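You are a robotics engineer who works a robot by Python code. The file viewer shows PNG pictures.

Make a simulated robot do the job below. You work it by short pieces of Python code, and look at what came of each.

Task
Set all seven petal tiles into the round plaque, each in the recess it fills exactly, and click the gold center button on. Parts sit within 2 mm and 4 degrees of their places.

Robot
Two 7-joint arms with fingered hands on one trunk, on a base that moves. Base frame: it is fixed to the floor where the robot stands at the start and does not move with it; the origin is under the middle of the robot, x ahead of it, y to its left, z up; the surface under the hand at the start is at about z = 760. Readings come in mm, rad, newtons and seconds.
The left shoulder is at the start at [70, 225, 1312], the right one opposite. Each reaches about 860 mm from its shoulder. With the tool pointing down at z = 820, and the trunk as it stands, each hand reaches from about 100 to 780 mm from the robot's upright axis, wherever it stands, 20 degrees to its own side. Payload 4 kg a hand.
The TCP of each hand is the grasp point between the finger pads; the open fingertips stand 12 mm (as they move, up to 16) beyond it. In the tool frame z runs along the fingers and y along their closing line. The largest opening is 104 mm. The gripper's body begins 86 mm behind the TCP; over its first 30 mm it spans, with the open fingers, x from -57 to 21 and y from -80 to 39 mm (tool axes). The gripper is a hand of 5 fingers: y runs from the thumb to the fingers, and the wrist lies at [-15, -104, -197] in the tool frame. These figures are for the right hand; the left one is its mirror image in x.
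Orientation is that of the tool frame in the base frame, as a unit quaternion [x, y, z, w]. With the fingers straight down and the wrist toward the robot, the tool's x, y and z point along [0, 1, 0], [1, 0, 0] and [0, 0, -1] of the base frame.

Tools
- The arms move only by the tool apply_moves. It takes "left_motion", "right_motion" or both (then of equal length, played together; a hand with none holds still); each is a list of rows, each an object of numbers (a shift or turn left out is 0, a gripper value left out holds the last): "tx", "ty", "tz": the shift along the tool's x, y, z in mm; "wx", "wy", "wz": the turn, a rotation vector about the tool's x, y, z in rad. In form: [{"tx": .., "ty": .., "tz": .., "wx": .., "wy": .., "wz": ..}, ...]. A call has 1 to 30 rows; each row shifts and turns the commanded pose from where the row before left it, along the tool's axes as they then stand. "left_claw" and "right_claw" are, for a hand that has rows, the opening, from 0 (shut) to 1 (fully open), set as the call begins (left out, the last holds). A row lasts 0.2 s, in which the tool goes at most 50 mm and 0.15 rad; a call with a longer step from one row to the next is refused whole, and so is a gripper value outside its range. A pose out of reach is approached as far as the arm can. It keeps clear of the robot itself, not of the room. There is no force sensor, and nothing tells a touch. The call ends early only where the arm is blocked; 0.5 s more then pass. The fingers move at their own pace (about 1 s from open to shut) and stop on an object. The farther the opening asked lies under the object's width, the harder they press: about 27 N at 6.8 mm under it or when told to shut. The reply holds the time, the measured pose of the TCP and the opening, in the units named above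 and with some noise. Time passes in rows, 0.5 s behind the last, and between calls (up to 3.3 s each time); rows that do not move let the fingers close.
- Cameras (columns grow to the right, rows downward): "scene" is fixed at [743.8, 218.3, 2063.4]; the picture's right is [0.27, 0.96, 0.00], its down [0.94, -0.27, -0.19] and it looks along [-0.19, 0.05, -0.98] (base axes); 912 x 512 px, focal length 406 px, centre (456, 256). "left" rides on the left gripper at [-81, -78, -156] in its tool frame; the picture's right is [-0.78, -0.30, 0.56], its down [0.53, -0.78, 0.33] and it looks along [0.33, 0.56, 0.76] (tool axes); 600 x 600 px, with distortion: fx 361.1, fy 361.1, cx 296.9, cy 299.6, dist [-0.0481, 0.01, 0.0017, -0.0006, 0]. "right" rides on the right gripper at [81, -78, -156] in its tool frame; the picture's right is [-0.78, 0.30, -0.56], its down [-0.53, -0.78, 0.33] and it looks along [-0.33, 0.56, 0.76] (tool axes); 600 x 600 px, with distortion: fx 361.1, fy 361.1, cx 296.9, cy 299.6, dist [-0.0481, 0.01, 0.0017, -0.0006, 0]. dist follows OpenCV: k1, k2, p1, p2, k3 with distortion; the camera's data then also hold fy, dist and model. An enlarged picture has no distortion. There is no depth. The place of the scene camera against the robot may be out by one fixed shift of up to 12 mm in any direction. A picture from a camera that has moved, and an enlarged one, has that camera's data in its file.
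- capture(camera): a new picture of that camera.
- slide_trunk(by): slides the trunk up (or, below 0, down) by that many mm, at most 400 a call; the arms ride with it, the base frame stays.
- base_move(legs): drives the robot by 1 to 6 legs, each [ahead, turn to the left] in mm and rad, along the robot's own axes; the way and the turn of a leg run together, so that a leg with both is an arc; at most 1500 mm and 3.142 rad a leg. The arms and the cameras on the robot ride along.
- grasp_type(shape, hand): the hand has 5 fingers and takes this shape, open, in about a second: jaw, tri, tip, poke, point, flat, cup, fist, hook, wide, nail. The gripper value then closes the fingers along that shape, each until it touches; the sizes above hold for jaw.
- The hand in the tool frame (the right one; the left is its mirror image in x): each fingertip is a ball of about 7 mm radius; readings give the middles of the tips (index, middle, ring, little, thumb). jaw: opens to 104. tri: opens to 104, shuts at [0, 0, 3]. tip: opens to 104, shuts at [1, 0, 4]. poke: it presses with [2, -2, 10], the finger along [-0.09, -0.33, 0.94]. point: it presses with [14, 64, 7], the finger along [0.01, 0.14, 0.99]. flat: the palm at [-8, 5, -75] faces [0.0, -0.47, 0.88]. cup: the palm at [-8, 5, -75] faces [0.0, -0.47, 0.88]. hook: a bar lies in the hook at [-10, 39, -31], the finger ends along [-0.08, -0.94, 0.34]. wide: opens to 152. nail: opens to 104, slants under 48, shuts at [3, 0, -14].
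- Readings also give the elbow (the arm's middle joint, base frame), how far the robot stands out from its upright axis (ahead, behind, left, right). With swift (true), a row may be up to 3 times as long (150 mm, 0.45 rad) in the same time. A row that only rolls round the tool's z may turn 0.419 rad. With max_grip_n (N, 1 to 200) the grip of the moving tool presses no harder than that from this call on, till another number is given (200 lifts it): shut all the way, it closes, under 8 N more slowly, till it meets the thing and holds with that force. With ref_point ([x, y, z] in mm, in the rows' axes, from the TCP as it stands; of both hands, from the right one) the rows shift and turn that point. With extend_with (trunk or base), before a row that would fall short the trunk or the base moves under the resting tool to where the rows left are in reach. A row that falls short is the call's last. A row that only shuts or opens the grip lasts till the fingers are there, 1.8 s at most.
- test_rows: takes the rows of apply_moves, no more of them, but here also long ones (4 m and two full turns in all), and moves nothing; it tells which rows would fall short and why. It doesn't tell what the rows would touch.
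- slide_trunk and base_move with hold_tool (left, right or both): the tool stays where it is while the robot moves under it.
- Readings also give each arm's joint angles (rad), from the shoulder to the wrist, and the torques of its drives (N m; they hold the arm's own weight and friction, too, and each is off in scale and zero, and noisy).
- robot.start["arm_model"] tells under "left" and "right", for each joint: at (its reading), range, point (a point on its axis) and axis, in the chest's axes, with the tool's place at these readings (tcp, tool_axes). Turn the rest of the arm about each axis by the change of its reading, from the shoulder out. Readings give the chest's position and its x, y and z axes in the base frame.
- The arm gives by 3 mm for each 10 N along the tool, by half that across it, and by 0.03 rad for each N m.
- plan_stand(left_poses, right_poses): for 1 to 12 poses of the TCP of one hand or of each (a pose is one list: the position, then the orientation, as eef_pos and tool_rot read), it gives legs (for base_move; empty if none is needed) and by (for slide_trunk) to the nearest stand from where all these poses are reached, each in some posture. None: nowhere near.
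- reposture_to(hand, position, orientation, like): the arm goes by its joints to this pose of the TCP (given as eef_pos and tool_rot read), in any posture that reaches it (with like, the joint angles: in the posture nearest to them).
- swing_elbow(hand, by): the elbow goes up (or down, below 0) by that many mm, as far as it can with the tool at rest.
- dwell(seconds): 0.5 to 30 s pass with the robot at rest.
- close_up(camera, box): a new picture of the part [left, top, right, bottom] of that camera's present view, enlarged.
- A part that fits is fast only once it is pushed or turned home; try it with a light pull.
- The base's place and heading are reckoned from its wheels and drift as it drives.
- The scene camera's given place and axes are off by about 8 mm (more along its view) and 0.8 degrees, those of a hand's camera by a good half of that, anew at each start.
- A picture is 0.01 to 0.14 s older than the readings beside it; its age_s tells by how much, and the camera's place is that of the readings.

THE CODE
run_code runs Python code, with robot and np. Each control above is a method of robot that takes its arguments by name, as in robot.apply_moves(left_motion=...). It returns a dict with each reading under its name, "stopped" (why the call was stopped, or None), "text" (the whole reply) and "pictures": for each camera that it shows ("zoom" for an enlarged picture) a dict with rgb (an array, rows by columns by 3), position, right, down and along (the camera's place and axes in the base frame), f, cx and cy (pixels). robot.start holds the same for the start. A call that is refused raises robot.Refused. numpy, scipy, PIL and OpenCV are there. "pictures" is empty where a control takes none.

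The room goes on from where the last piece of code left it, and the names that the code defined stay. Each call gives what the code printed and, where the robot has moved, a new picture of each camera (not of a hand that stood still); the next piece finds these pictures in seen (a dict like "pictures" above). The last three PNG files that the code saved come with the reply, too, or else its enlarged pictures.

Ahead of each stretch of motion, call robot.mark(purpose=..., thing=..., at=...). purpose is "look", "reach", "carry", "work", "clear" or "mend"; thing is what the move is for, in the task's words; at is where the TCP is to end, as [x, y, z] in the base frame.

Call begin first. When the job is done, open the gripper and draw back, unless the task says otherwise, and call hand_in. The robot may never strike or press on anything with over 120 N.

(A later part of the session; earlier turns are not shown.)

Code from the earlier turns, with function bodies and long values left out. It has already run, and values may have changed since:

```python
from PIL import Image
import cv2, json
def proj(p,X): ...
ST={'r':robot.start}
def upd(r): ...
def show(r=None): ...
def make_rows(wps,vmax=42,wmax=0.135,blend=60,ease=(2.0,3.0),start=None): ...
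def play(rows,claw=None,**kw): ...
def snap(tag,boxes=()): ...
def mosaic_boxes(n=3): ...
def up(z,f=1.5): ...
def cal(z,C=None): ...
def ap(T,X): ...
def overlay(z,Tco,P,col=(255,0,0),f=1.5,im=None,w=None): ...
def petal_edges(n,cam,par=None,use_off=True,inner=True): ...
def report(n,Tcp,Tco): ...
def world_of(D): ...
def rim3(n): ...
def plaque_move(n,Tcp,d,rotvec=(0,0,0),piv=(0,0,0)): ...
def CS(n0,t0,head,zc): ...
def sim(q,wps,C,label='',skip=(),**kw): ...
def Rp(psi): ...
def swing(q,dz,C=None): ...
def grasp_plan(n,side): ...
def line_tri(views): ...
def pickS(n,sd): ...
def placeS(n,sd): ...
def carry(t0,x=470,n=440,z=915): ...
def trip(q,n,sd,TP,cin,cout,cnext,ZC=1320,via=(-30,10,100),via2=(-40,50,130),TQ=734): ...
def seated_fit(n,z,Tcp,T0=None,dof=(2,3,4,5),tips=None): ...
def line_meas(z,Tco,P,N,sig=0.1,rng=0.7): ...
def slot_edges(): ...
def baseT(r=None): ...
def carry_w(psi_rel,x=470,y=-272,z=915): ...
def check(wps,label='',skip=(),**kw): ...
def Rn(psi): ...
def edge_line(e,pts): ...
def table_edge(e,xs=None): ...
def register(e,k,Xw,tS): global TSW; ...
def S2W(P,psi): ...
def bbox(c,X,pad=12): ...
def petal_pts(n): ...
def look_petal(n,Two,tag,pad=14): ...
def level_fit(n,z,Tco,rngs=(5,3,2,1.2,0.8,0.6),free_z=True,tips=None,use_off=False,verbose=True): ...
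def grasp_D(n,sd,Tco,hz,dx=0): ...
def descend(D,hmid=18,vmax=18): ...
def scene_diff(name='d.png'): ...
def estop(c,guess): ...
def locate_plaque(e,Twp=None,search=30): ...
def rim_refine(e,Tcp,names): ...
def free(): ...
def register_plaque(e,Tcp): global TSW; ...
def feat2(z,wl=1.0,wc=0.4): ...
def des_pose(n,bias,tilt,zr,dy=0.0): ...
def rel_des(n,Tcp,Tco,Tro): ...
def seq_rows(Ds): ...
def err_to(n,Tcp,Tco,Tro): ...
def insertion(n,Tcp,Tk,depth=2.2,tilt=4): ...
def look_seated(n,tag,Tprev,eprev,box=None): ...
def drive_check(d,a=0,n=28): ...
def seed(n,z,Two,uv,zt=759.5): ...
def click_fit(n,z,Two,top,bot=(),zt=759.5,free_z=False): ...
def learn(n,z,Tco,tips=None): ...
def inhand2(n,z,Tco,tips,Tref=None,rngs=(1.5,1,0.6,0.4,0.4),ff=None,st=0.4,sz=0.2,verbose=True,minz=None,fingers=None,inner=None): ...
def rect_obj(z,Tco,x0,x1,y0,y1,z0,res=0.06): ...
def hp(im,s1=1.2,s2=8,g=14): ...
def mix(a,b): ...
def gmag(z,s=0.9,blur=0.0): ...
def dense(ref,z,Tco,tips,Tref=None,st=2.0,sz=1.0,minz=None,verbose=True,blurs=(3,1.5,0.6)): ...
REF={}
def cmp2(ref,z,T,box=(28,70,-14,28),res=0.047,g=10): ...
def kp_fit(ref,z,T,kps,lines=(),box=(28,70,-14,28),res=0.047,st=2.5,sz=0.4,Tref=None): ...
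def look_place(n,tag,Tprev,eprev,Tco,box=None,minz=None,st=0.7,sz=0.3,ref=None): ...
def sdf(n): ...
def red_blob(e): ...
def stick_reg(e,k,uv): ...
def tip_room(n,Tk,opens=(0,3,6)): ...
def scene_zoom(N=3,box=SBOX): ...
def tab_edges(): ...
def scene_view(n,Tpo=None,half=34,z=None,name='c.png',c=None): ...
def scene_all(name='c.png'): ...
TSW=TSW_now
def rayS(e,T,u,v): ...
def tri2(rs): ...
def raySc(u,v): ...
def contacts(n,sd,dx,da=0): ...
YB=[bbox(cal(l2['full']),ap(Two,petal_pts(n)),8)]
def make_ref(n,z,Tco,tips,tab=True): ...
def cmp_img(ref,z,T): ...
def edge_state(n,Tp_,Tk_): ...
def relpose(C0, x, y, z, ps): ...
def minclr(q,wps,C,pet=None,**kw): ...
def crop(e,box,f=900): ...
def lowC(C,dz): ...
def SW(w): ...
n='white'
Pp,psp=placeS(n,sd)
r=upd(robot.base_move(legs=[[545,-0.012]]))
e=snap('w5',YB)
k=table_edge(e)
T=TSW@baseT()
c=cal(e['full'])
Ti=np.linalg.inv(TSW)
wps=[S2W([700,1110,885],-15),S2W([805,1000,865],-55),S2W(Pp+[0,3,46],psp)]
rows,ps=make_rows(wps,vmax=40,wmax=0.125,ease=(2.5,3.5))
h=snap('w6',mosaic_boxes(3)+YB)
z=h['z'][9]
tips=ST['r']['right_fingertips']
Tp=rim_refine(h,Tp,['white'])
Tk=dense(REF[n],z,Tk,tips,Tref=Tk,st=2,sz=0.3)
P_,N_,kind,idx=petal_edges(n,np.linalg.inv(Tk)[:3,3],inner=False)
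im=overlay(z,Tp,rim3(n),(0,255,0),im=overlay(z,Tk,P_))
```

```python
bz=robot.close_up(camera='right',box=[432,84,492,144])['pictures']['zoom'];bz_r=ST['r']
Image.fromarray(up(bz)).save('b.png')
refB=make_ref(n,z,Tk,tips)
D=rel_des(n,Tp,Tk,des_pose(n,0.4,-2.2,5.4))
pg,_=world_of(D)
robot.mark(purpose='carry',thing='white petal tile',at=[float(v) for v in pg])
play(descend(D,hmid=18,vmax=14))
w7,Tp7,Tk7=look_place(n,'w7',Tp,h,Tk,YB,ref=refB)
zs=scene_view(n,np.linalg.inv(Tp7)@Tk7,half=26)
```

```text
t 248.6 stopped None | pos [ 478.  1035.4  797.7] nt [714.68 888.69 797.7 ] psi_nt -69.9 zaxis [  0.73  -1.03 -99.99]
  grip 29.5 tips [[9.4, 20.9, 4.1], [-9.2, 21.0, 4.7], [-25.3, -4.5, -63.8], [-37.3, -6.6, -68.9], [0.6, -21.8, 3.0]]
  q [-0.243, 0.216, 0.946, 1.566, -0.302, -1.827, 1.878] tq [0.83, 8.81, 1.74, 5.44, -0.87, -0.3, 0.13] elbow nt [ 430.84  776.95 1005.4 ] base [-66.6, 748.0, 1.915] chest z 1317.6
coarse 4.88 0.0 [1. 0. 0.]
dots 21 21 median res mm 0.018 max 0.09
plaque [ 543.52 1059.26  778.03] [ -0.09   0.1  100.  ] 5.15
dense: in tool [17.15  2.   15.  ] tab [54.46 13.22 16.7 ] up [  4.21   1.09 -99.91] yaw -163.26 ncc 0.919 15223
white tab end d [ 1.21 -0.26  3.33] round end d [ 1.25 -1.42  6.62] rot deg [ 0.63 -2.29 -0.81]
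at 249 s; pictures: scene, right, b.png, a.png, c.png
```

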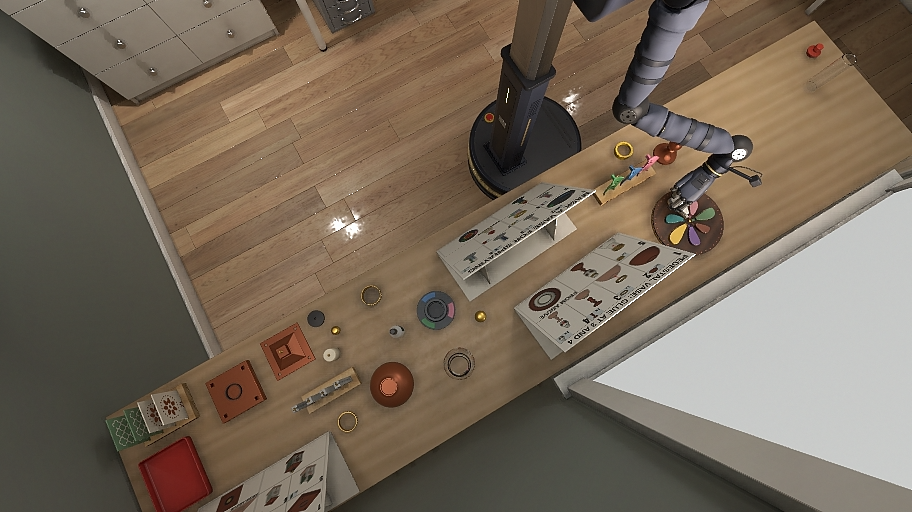

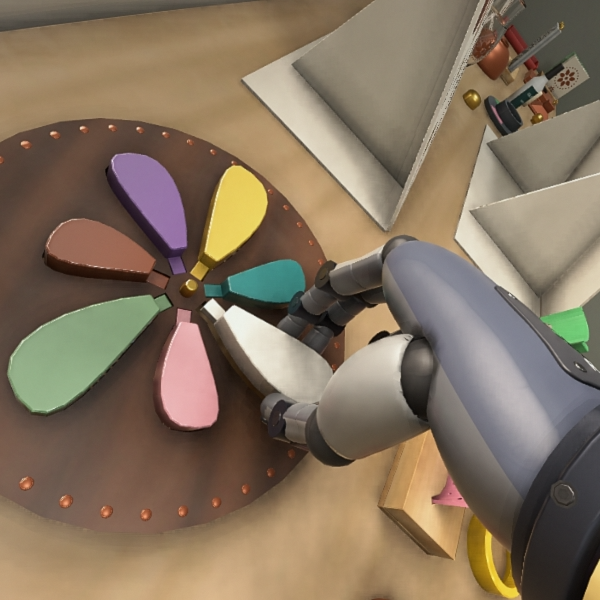

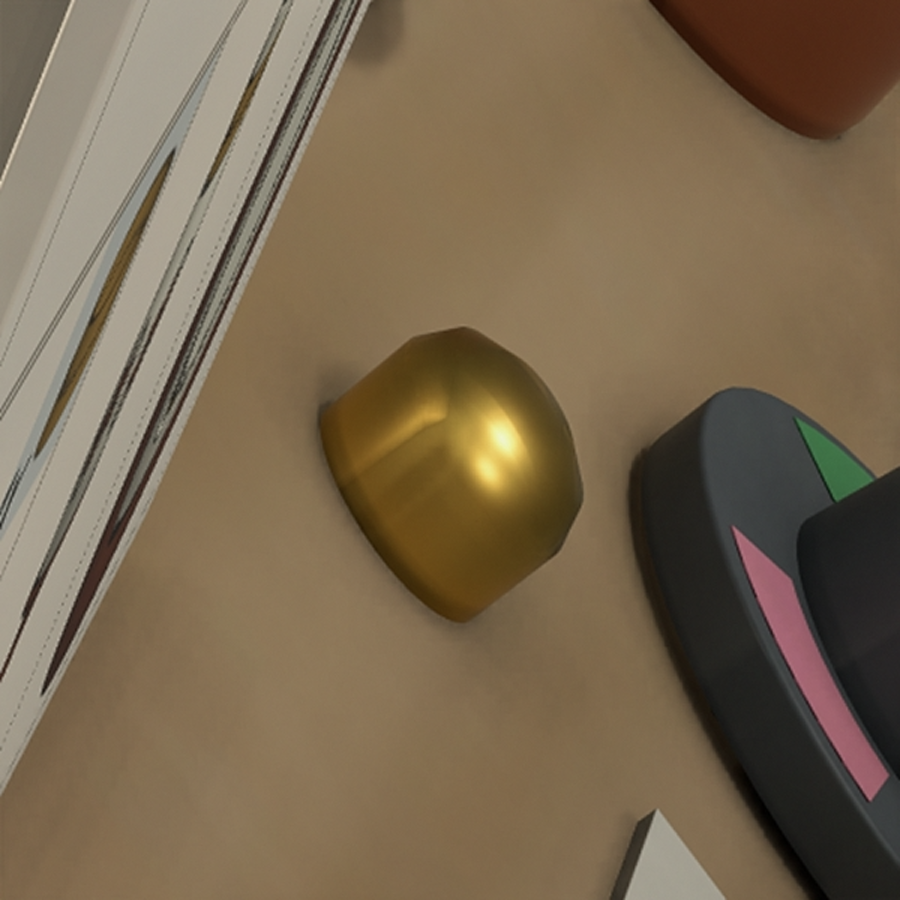

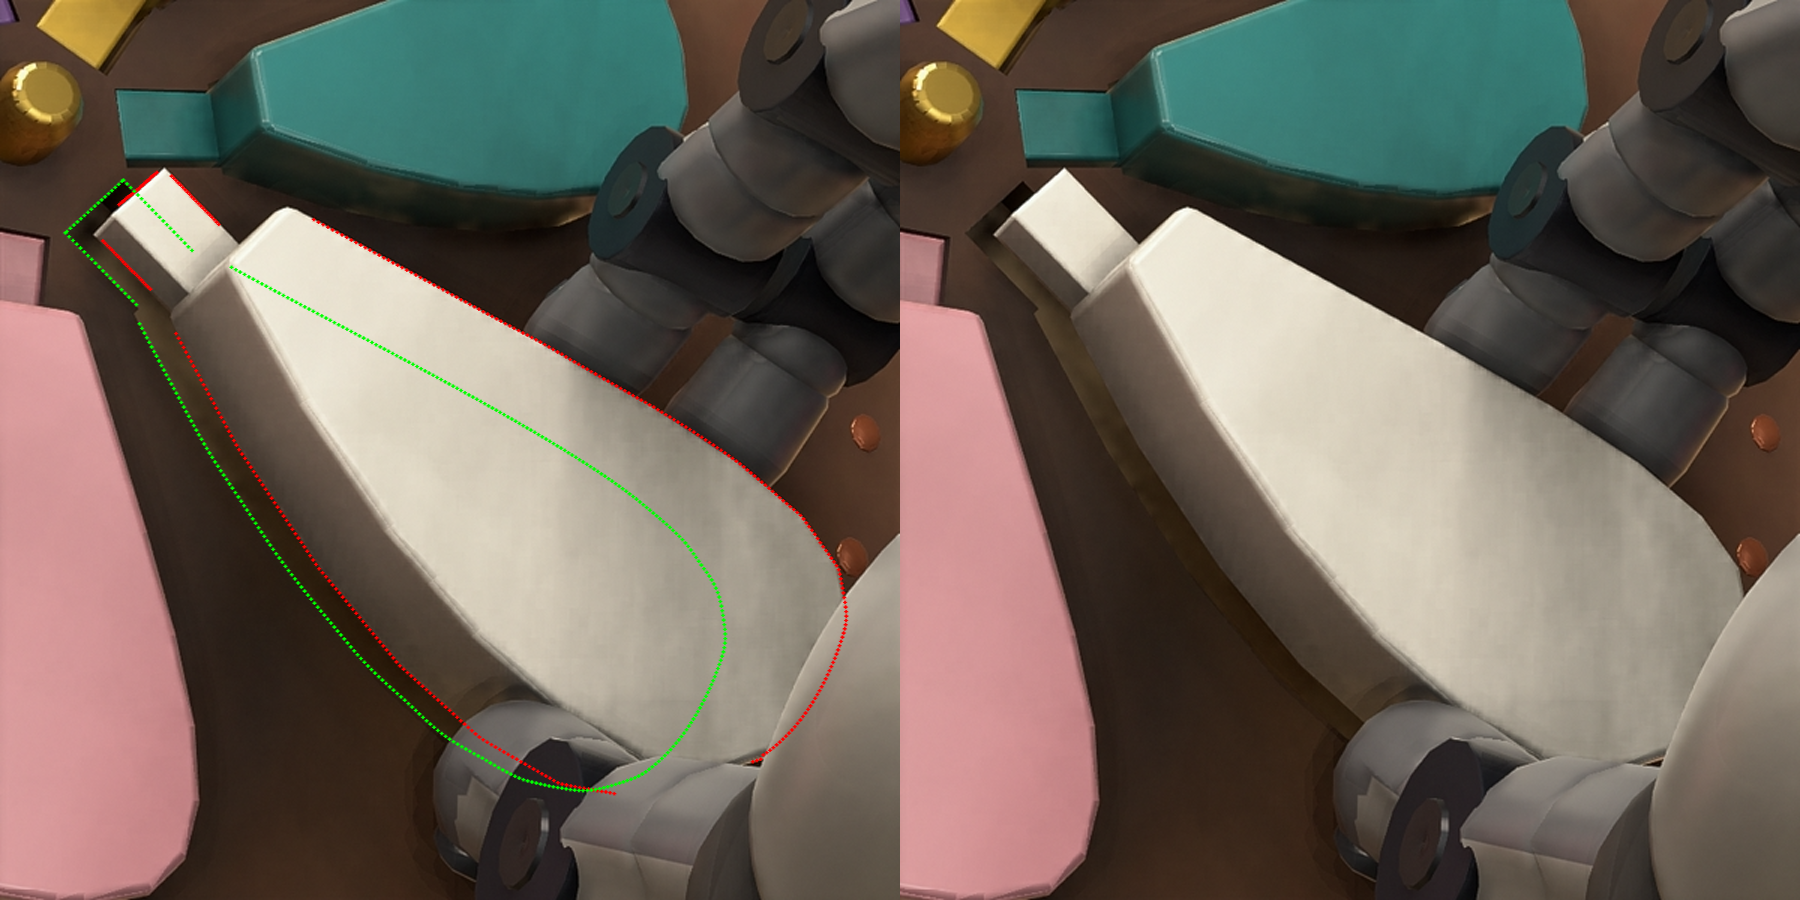

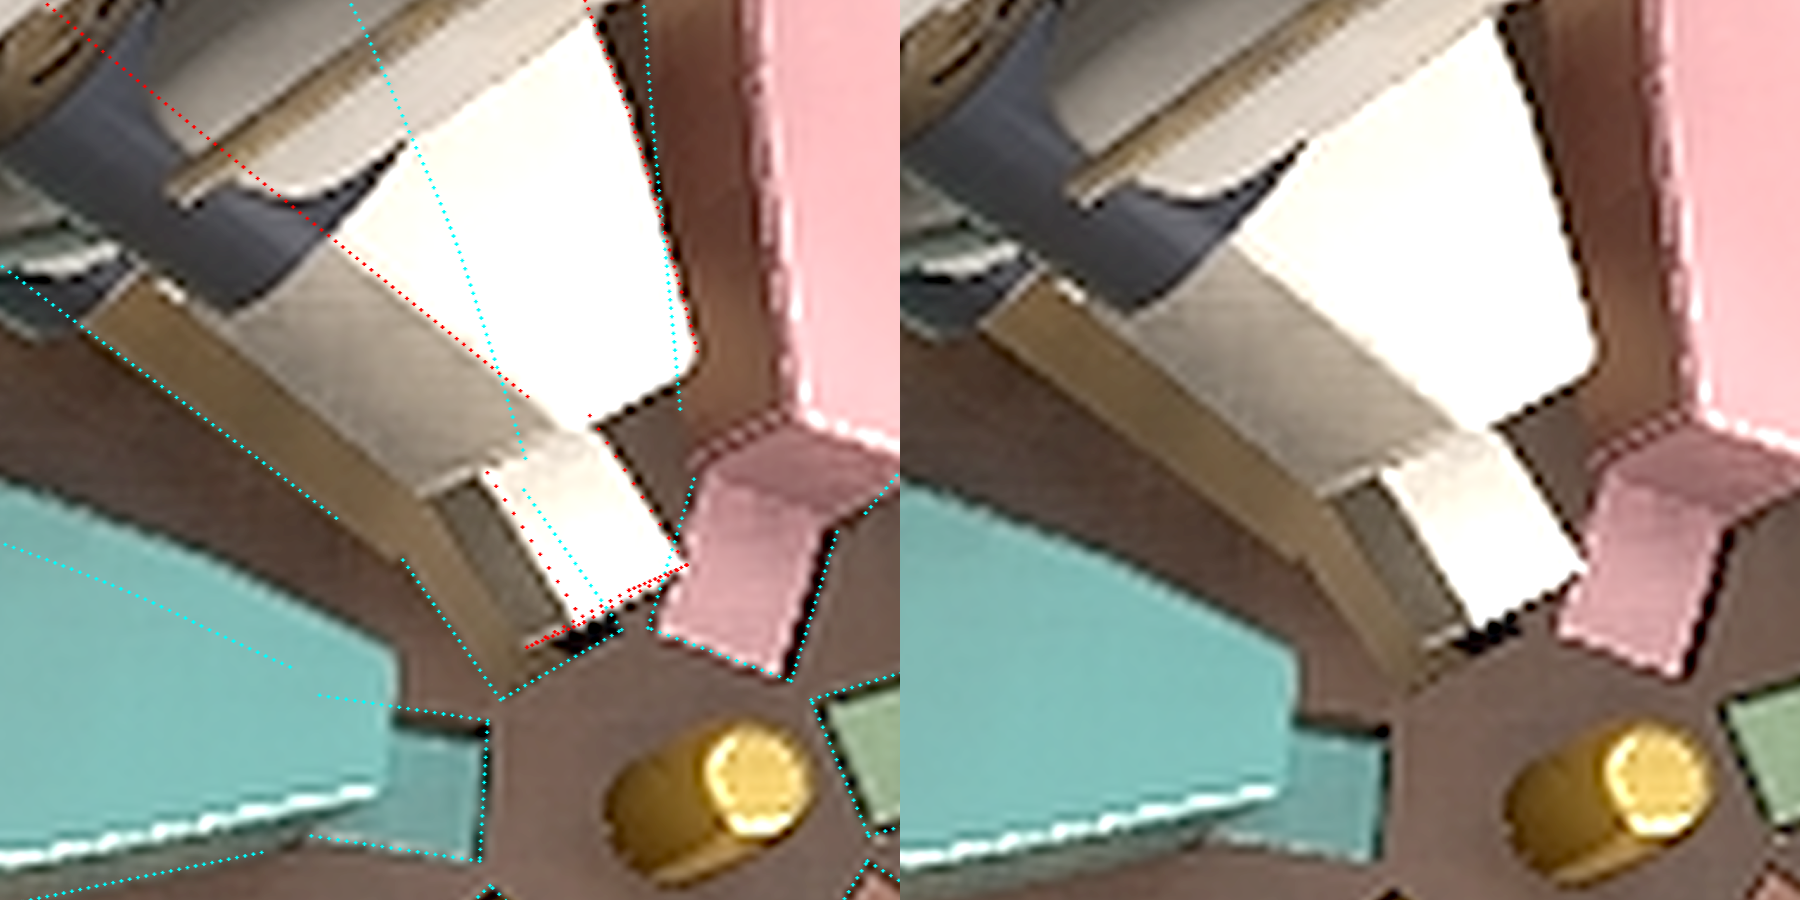

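```python
Tk=Tk7
play(seq_rows([rel_des(n,Tp7,Tk,des_pose(n,0.4,-2.2,4.0))]))
w8,Tp8,Tk8=look_place(n,'w8',Tp7,w7,Tk,YB,ref=refB)
zs=scene_view(n,np.linalg.inv(Tp8)@Tk8,half=26)
```

```text
t 249.1 stopped None | pos [ 478.8 1035.5  795.1] nt [715.48 888.6  795.1 ] psi_nt -68.7 zaxis [   0.19    0.06 -100.  ]
  grip 29.5 tips [[9.4, 20.9, 4.1], [-9.2, 21.0, 4.7], [-25.3, -4.5, -63.8], [-37.3, -6.6, -68.9], [0.6, -21.8, 3.0]]
  q [-0.25, 0.213, 0.949, 1.567, -0.29, -1.806, 1.866] tq [-0.46, 9.4, 1.77, 6.22, -0.7, -0.33, 0.03] elbow nt [ 432.    774.18 1003.3 ] base [-66.6, 748.0, 1.915] chest z 1317.6
coarse 4.61 0.5 [0. 0. 0.]
dots 21 21 median res mm 0.015 max 4.23
plaque [ 543.58 1058.32  776.49] [ -0.11   0.05 100.  ] 5.26
dense: in tool [17.09  2.04 15.04] tab [54.39 13.3  16.79] up [  4.43   0.88 -99.9 ] yaw -163.2 ncc 0.897 15213
white tab end d [ 0.66 -1.19  0.57] round end d [ 0.55 -0.98  4.17] rot deg [ 0.11 -2.56  0.15]
at 249 s; pictures: scene, a.png, c.png
```

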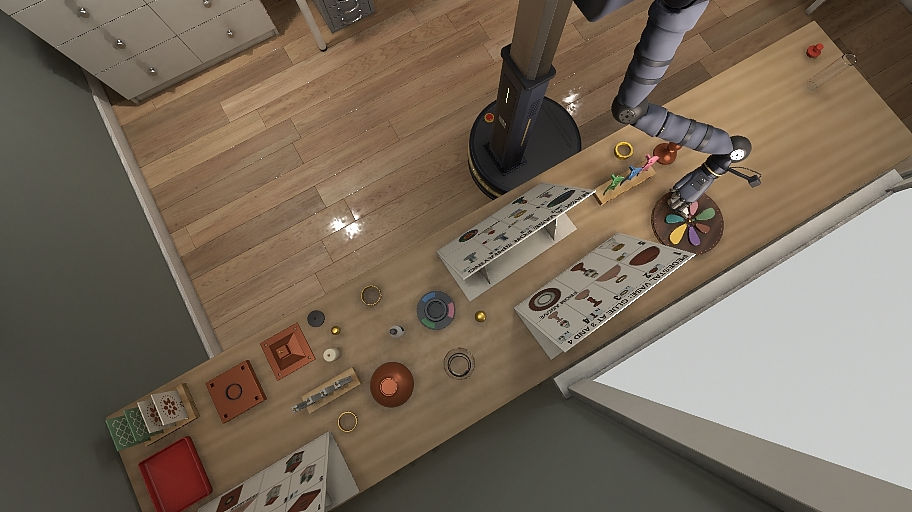

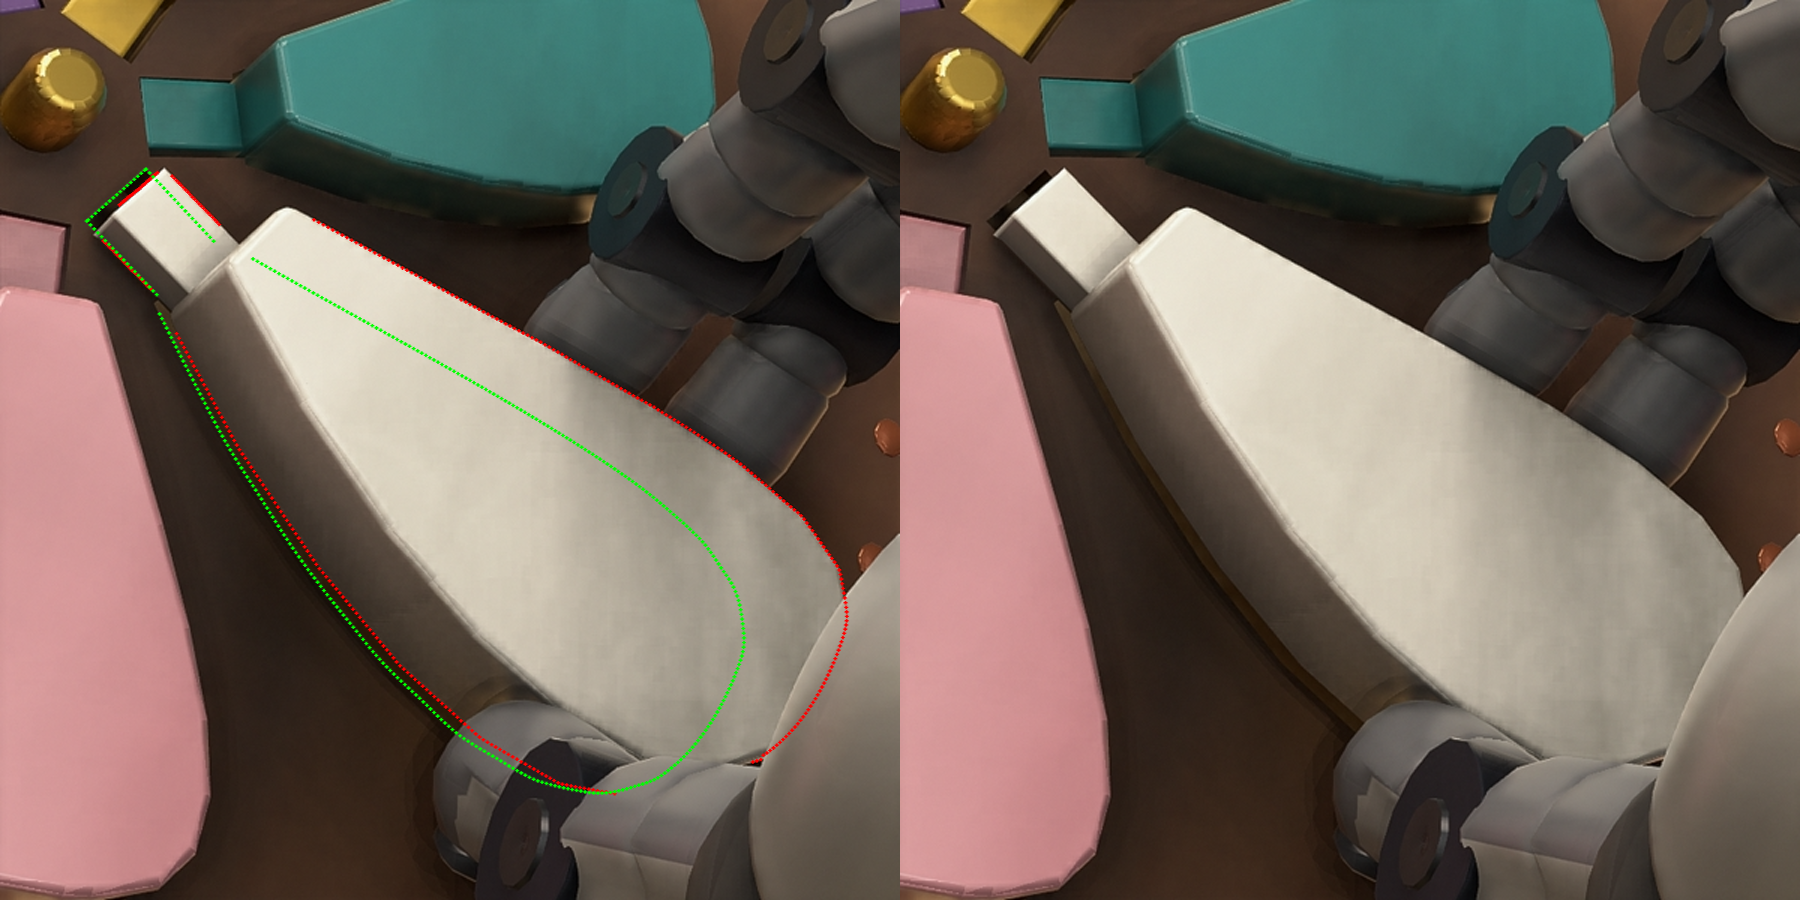

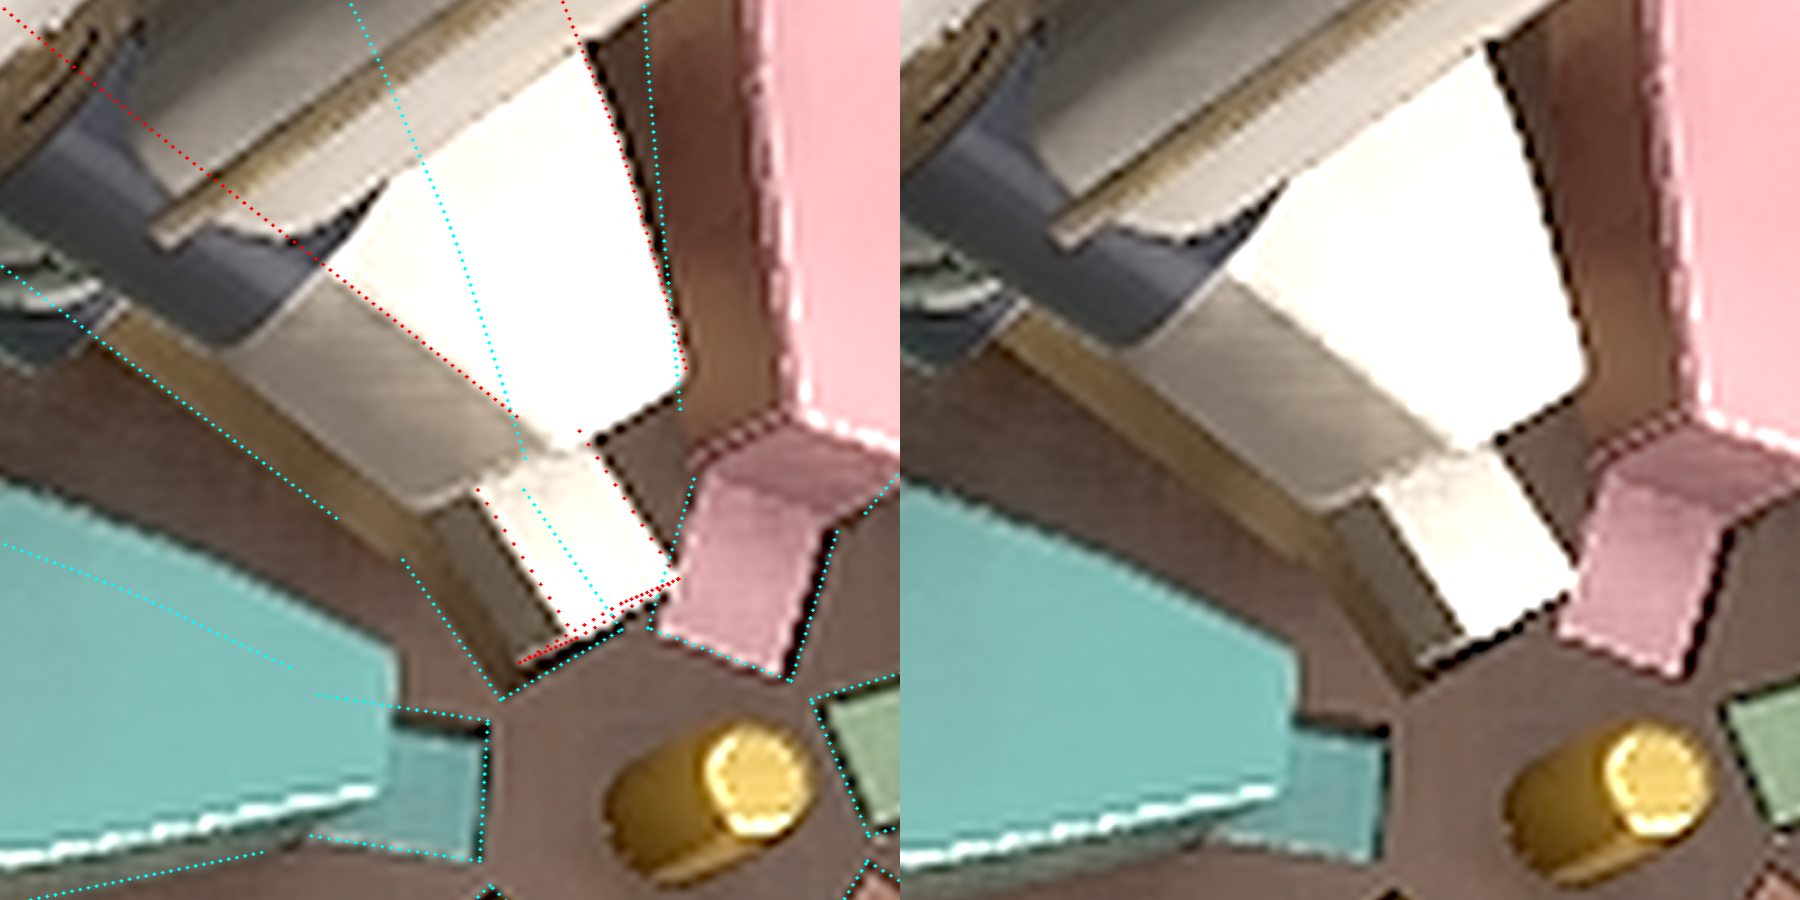

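```python
Tk=Tk8
play(seq_rows([plaque_move(n,Tp8,[-0.3,1.1,-0.2])]))
w9,Tp9,Tk9=look_place(n,'w9',Tp8,w8,Tk,YB,ref=refB)
```

```text
t 249.7 stopped None | pos [ 480.1 1034.6  794.5] nt [716.52 887.41 794.5 ] psi_nt -68.7 zaxis [   0.32    0.31 -100.  ]
  grip 29.5 tips [[9.4, 20.9, 4.1], [-9.2, 21.0, 4.7], [-25.3, -4.5, -63.8], [-37.3, -6.6, -68.9], [0.6, -21.8, 3.0]]
  q [-0.262, 0.218, 0.941, 1.566, -0.274, -1.806, 1.878] tq [-0.06, 8.54, 1.64, 5.45, -0.74, -0.46, 0.12] elbow nt [ 432.46  773.14 1007.5 ] base [-66.6, 748.0, 1.915] chest z 1316.9
coarse 4.69 0.0 [0. 0. 0.]
dots 21 21 median res mm 0.02 max 0.11
plaque [ 542.94 1059.61  778.23] [  0.07   0.07 100.  ] 5.24
dense: in tool [17.11  2.02 15.03] tab [54.41 13.28 16.81] up [  4.47   0.98 -99.9 ] yaw -163.2 ncc 0.914 15216
white tab end d [0.12 0.65 0.72] round end d [0.02 0.87 4.31] rot deg [ 0.1  -2.55  0.16]
at 250 s; pictures: scene, a.png
```

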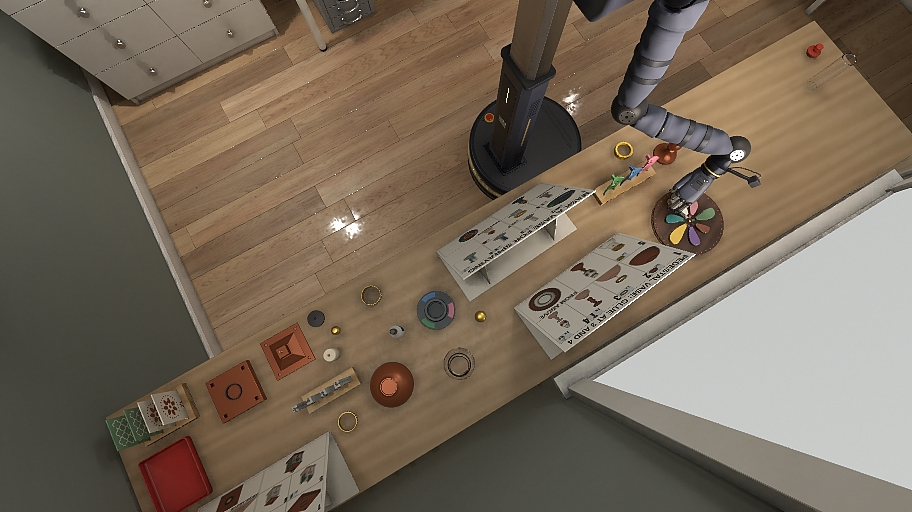

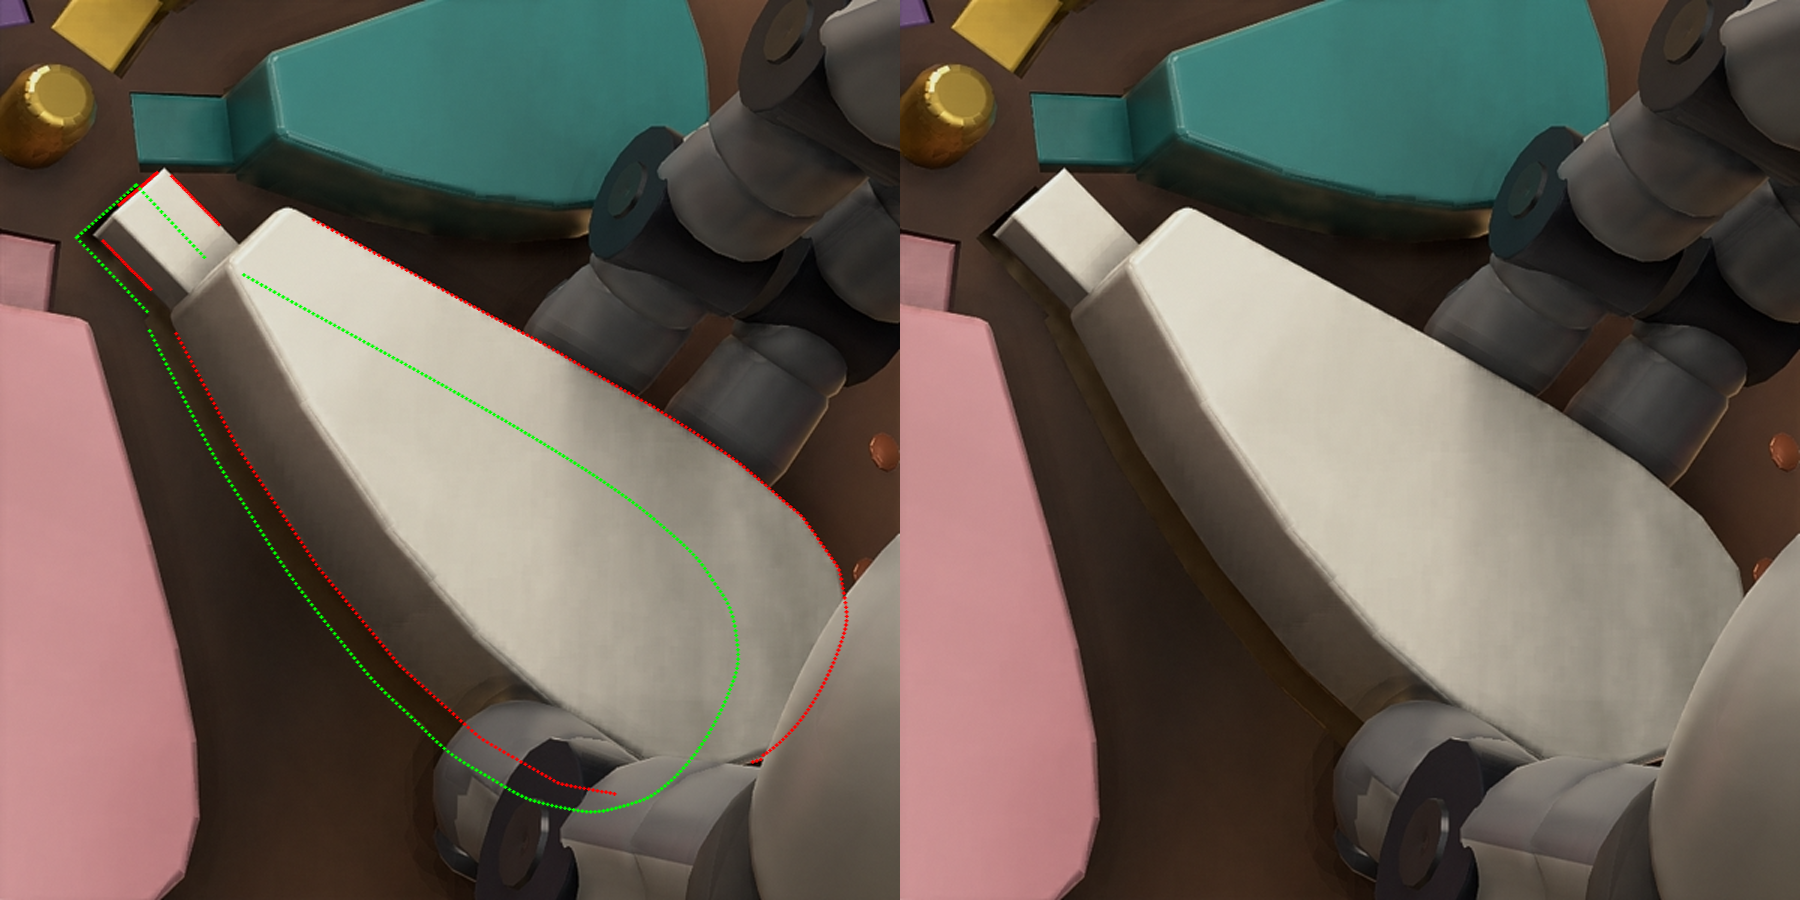

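```python
Tk=Tk9
play(seq_rows([plaque_move(n,Tp9,[0.15,-0.55,-0.5]),plaque_move(n,Tp9,[0.15,-0.6,-2.2])]))
w10,Tp10,Tk10=look_place(n,'w10',Tp9,w9,Tk,YB,ref=refB,minz=2,st=1.5,sz=0.4)
zs=scene_view(n,np.linalg.inv(Tp10)@Tk10,half=26)
```

```text
t 250.4 stopped None | pos [ 480.1 1035.   791.9] nt [716.62 887.8  791.9 ] psi_nt -68.7 zaxis [   0.19    0.06 -100.  ]
  grip 29.5 tips [[9.4, 20.9, 4.1], [-9.2, 21.0, 4.7], [-25.3, -4.5, -63.8], [-37.3, -6.6, -68.9], [0.6, -21.8, 3.0]]
  q [-0.26, 0.216, 0.941, 1.559, -0.276, -1.801, 1.881] tq [0.22, 9.33, 1.64, 5.65, -0.77, -0.32, 0.06] elbow nt [ 434.26  774.96 1009.3 ] base [-66.6, 748.0, 1.915] chest z 1316.8
coarse 4.82 0.5 [ 0. -1.  0.]
dots 21 21 median res mm 0.024 max 0.11
plaque [ 542.79 1058.6   778.33] [ -0.    -0.02 100.  ] 5.28
dense: in tool [17.08  2.05 15.08] tab [54.4  13.23 16.85] up [  4.46   0.97 -99.9 ] yaw -163.31 ncc 0.88 13493
white tab end d [ 1.3   0.34 -2.27] round end d [1.18 0.67 1.44] rot deg [ 0.1  -2.64  0.24]
at 250 s; pictures: scene, a.png, c.png
```

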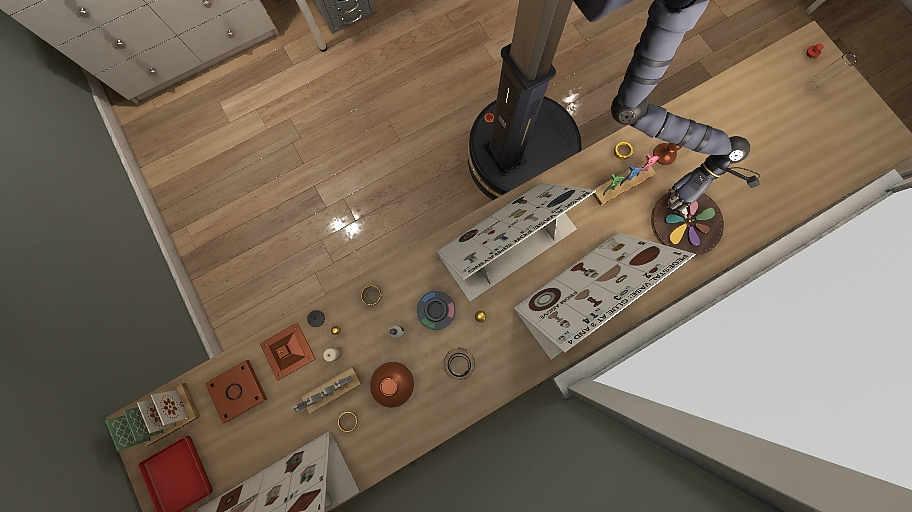

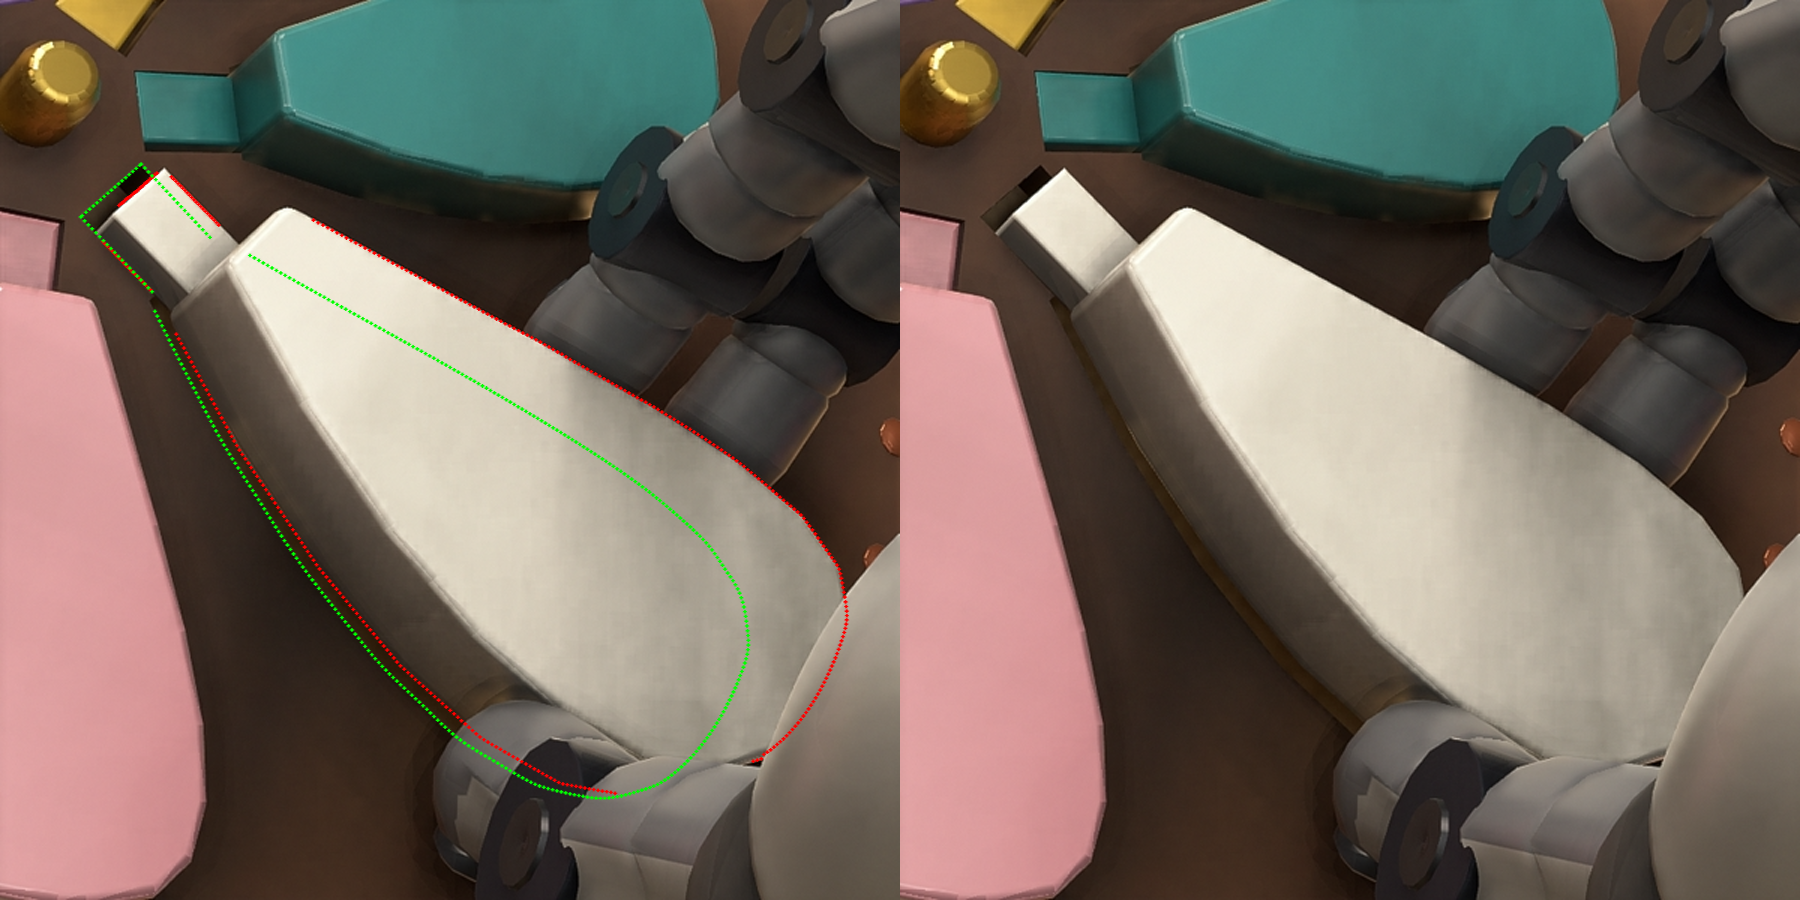

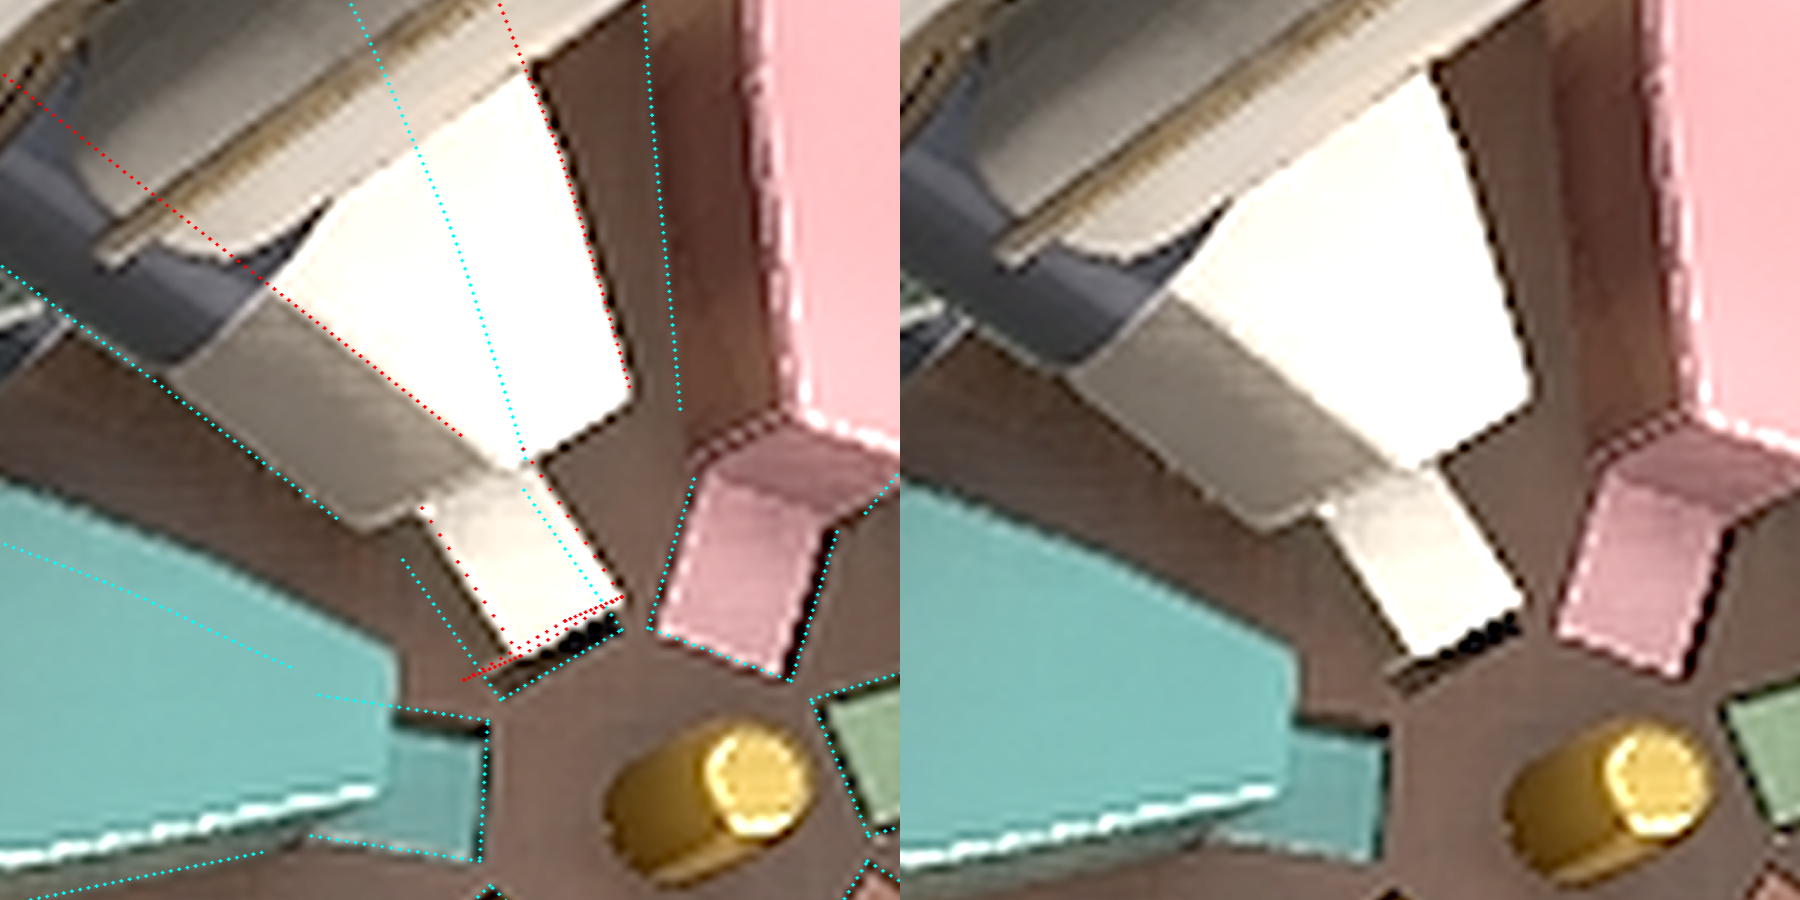

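```python
Tk=Tk10
play(seq_rows([rel_des(n,Tp10,Tk,des_pose(n,-0.1,-2.3,0.6)),rel_des(n,Tp10,Tk,des_pose(n,-0.2,-1.7,-1.2))]))
w11,Tp11,Tk11=look_place(n,'w11',Tp10,w10,Tk,YB,ref=refB,minz=4.5,st=2,sz=0.4)
zs=scene_view(n,np.linalg.inv(Tp11)@Tk11,half=26)
```

```text
t 251.2 stopped None | pos [ 480.4 1035.4  790.3] nt [717.01 888.11 790.3 ] psi_nt -68.9 zaxis [  1.97   0.41 -99.98]
  grip 29.5 tips [[9.4, 20.9, 4.1], [-9.2, 21.0, 4.7], [-25.3, -4.5, -63.8], [-37.3, -6.6, -68.9], [0.6, -21.8, 3.0]]
  q [-0.26, 0.209, 0.935, 1.557, -0.288, -1.784, 1.895] tq [0.18, 9.43, 1.91, 5.61, -0.77, -0.25, 0.06] elbow nt [ 430.57  770.93 1006.3 ] base [-66.6, 748.0, 1.915] chest z 1316.8
coarse 4.77 0.0 [2. 0. 0.]
dots 21 21 median res mm 0.018 max 0.1
plaque [ 543.98 1058.61  778.19] [ -0.08   0.08 100.  ] 5.24
dense: in tool [17.09  2.   15.07] tab [54.4  13.23 16.84] up [  4.41   1.03 -99.9 ] yaw -163.26 ncc 0.893 11899
white tab end d [-0.2   0.2  -3.11] round end d [-0.25  0.42 -0.97] rot deg [ 0.14 -1.51  0.16]
at 251 s; pictures: scene, a.png, c.png
```

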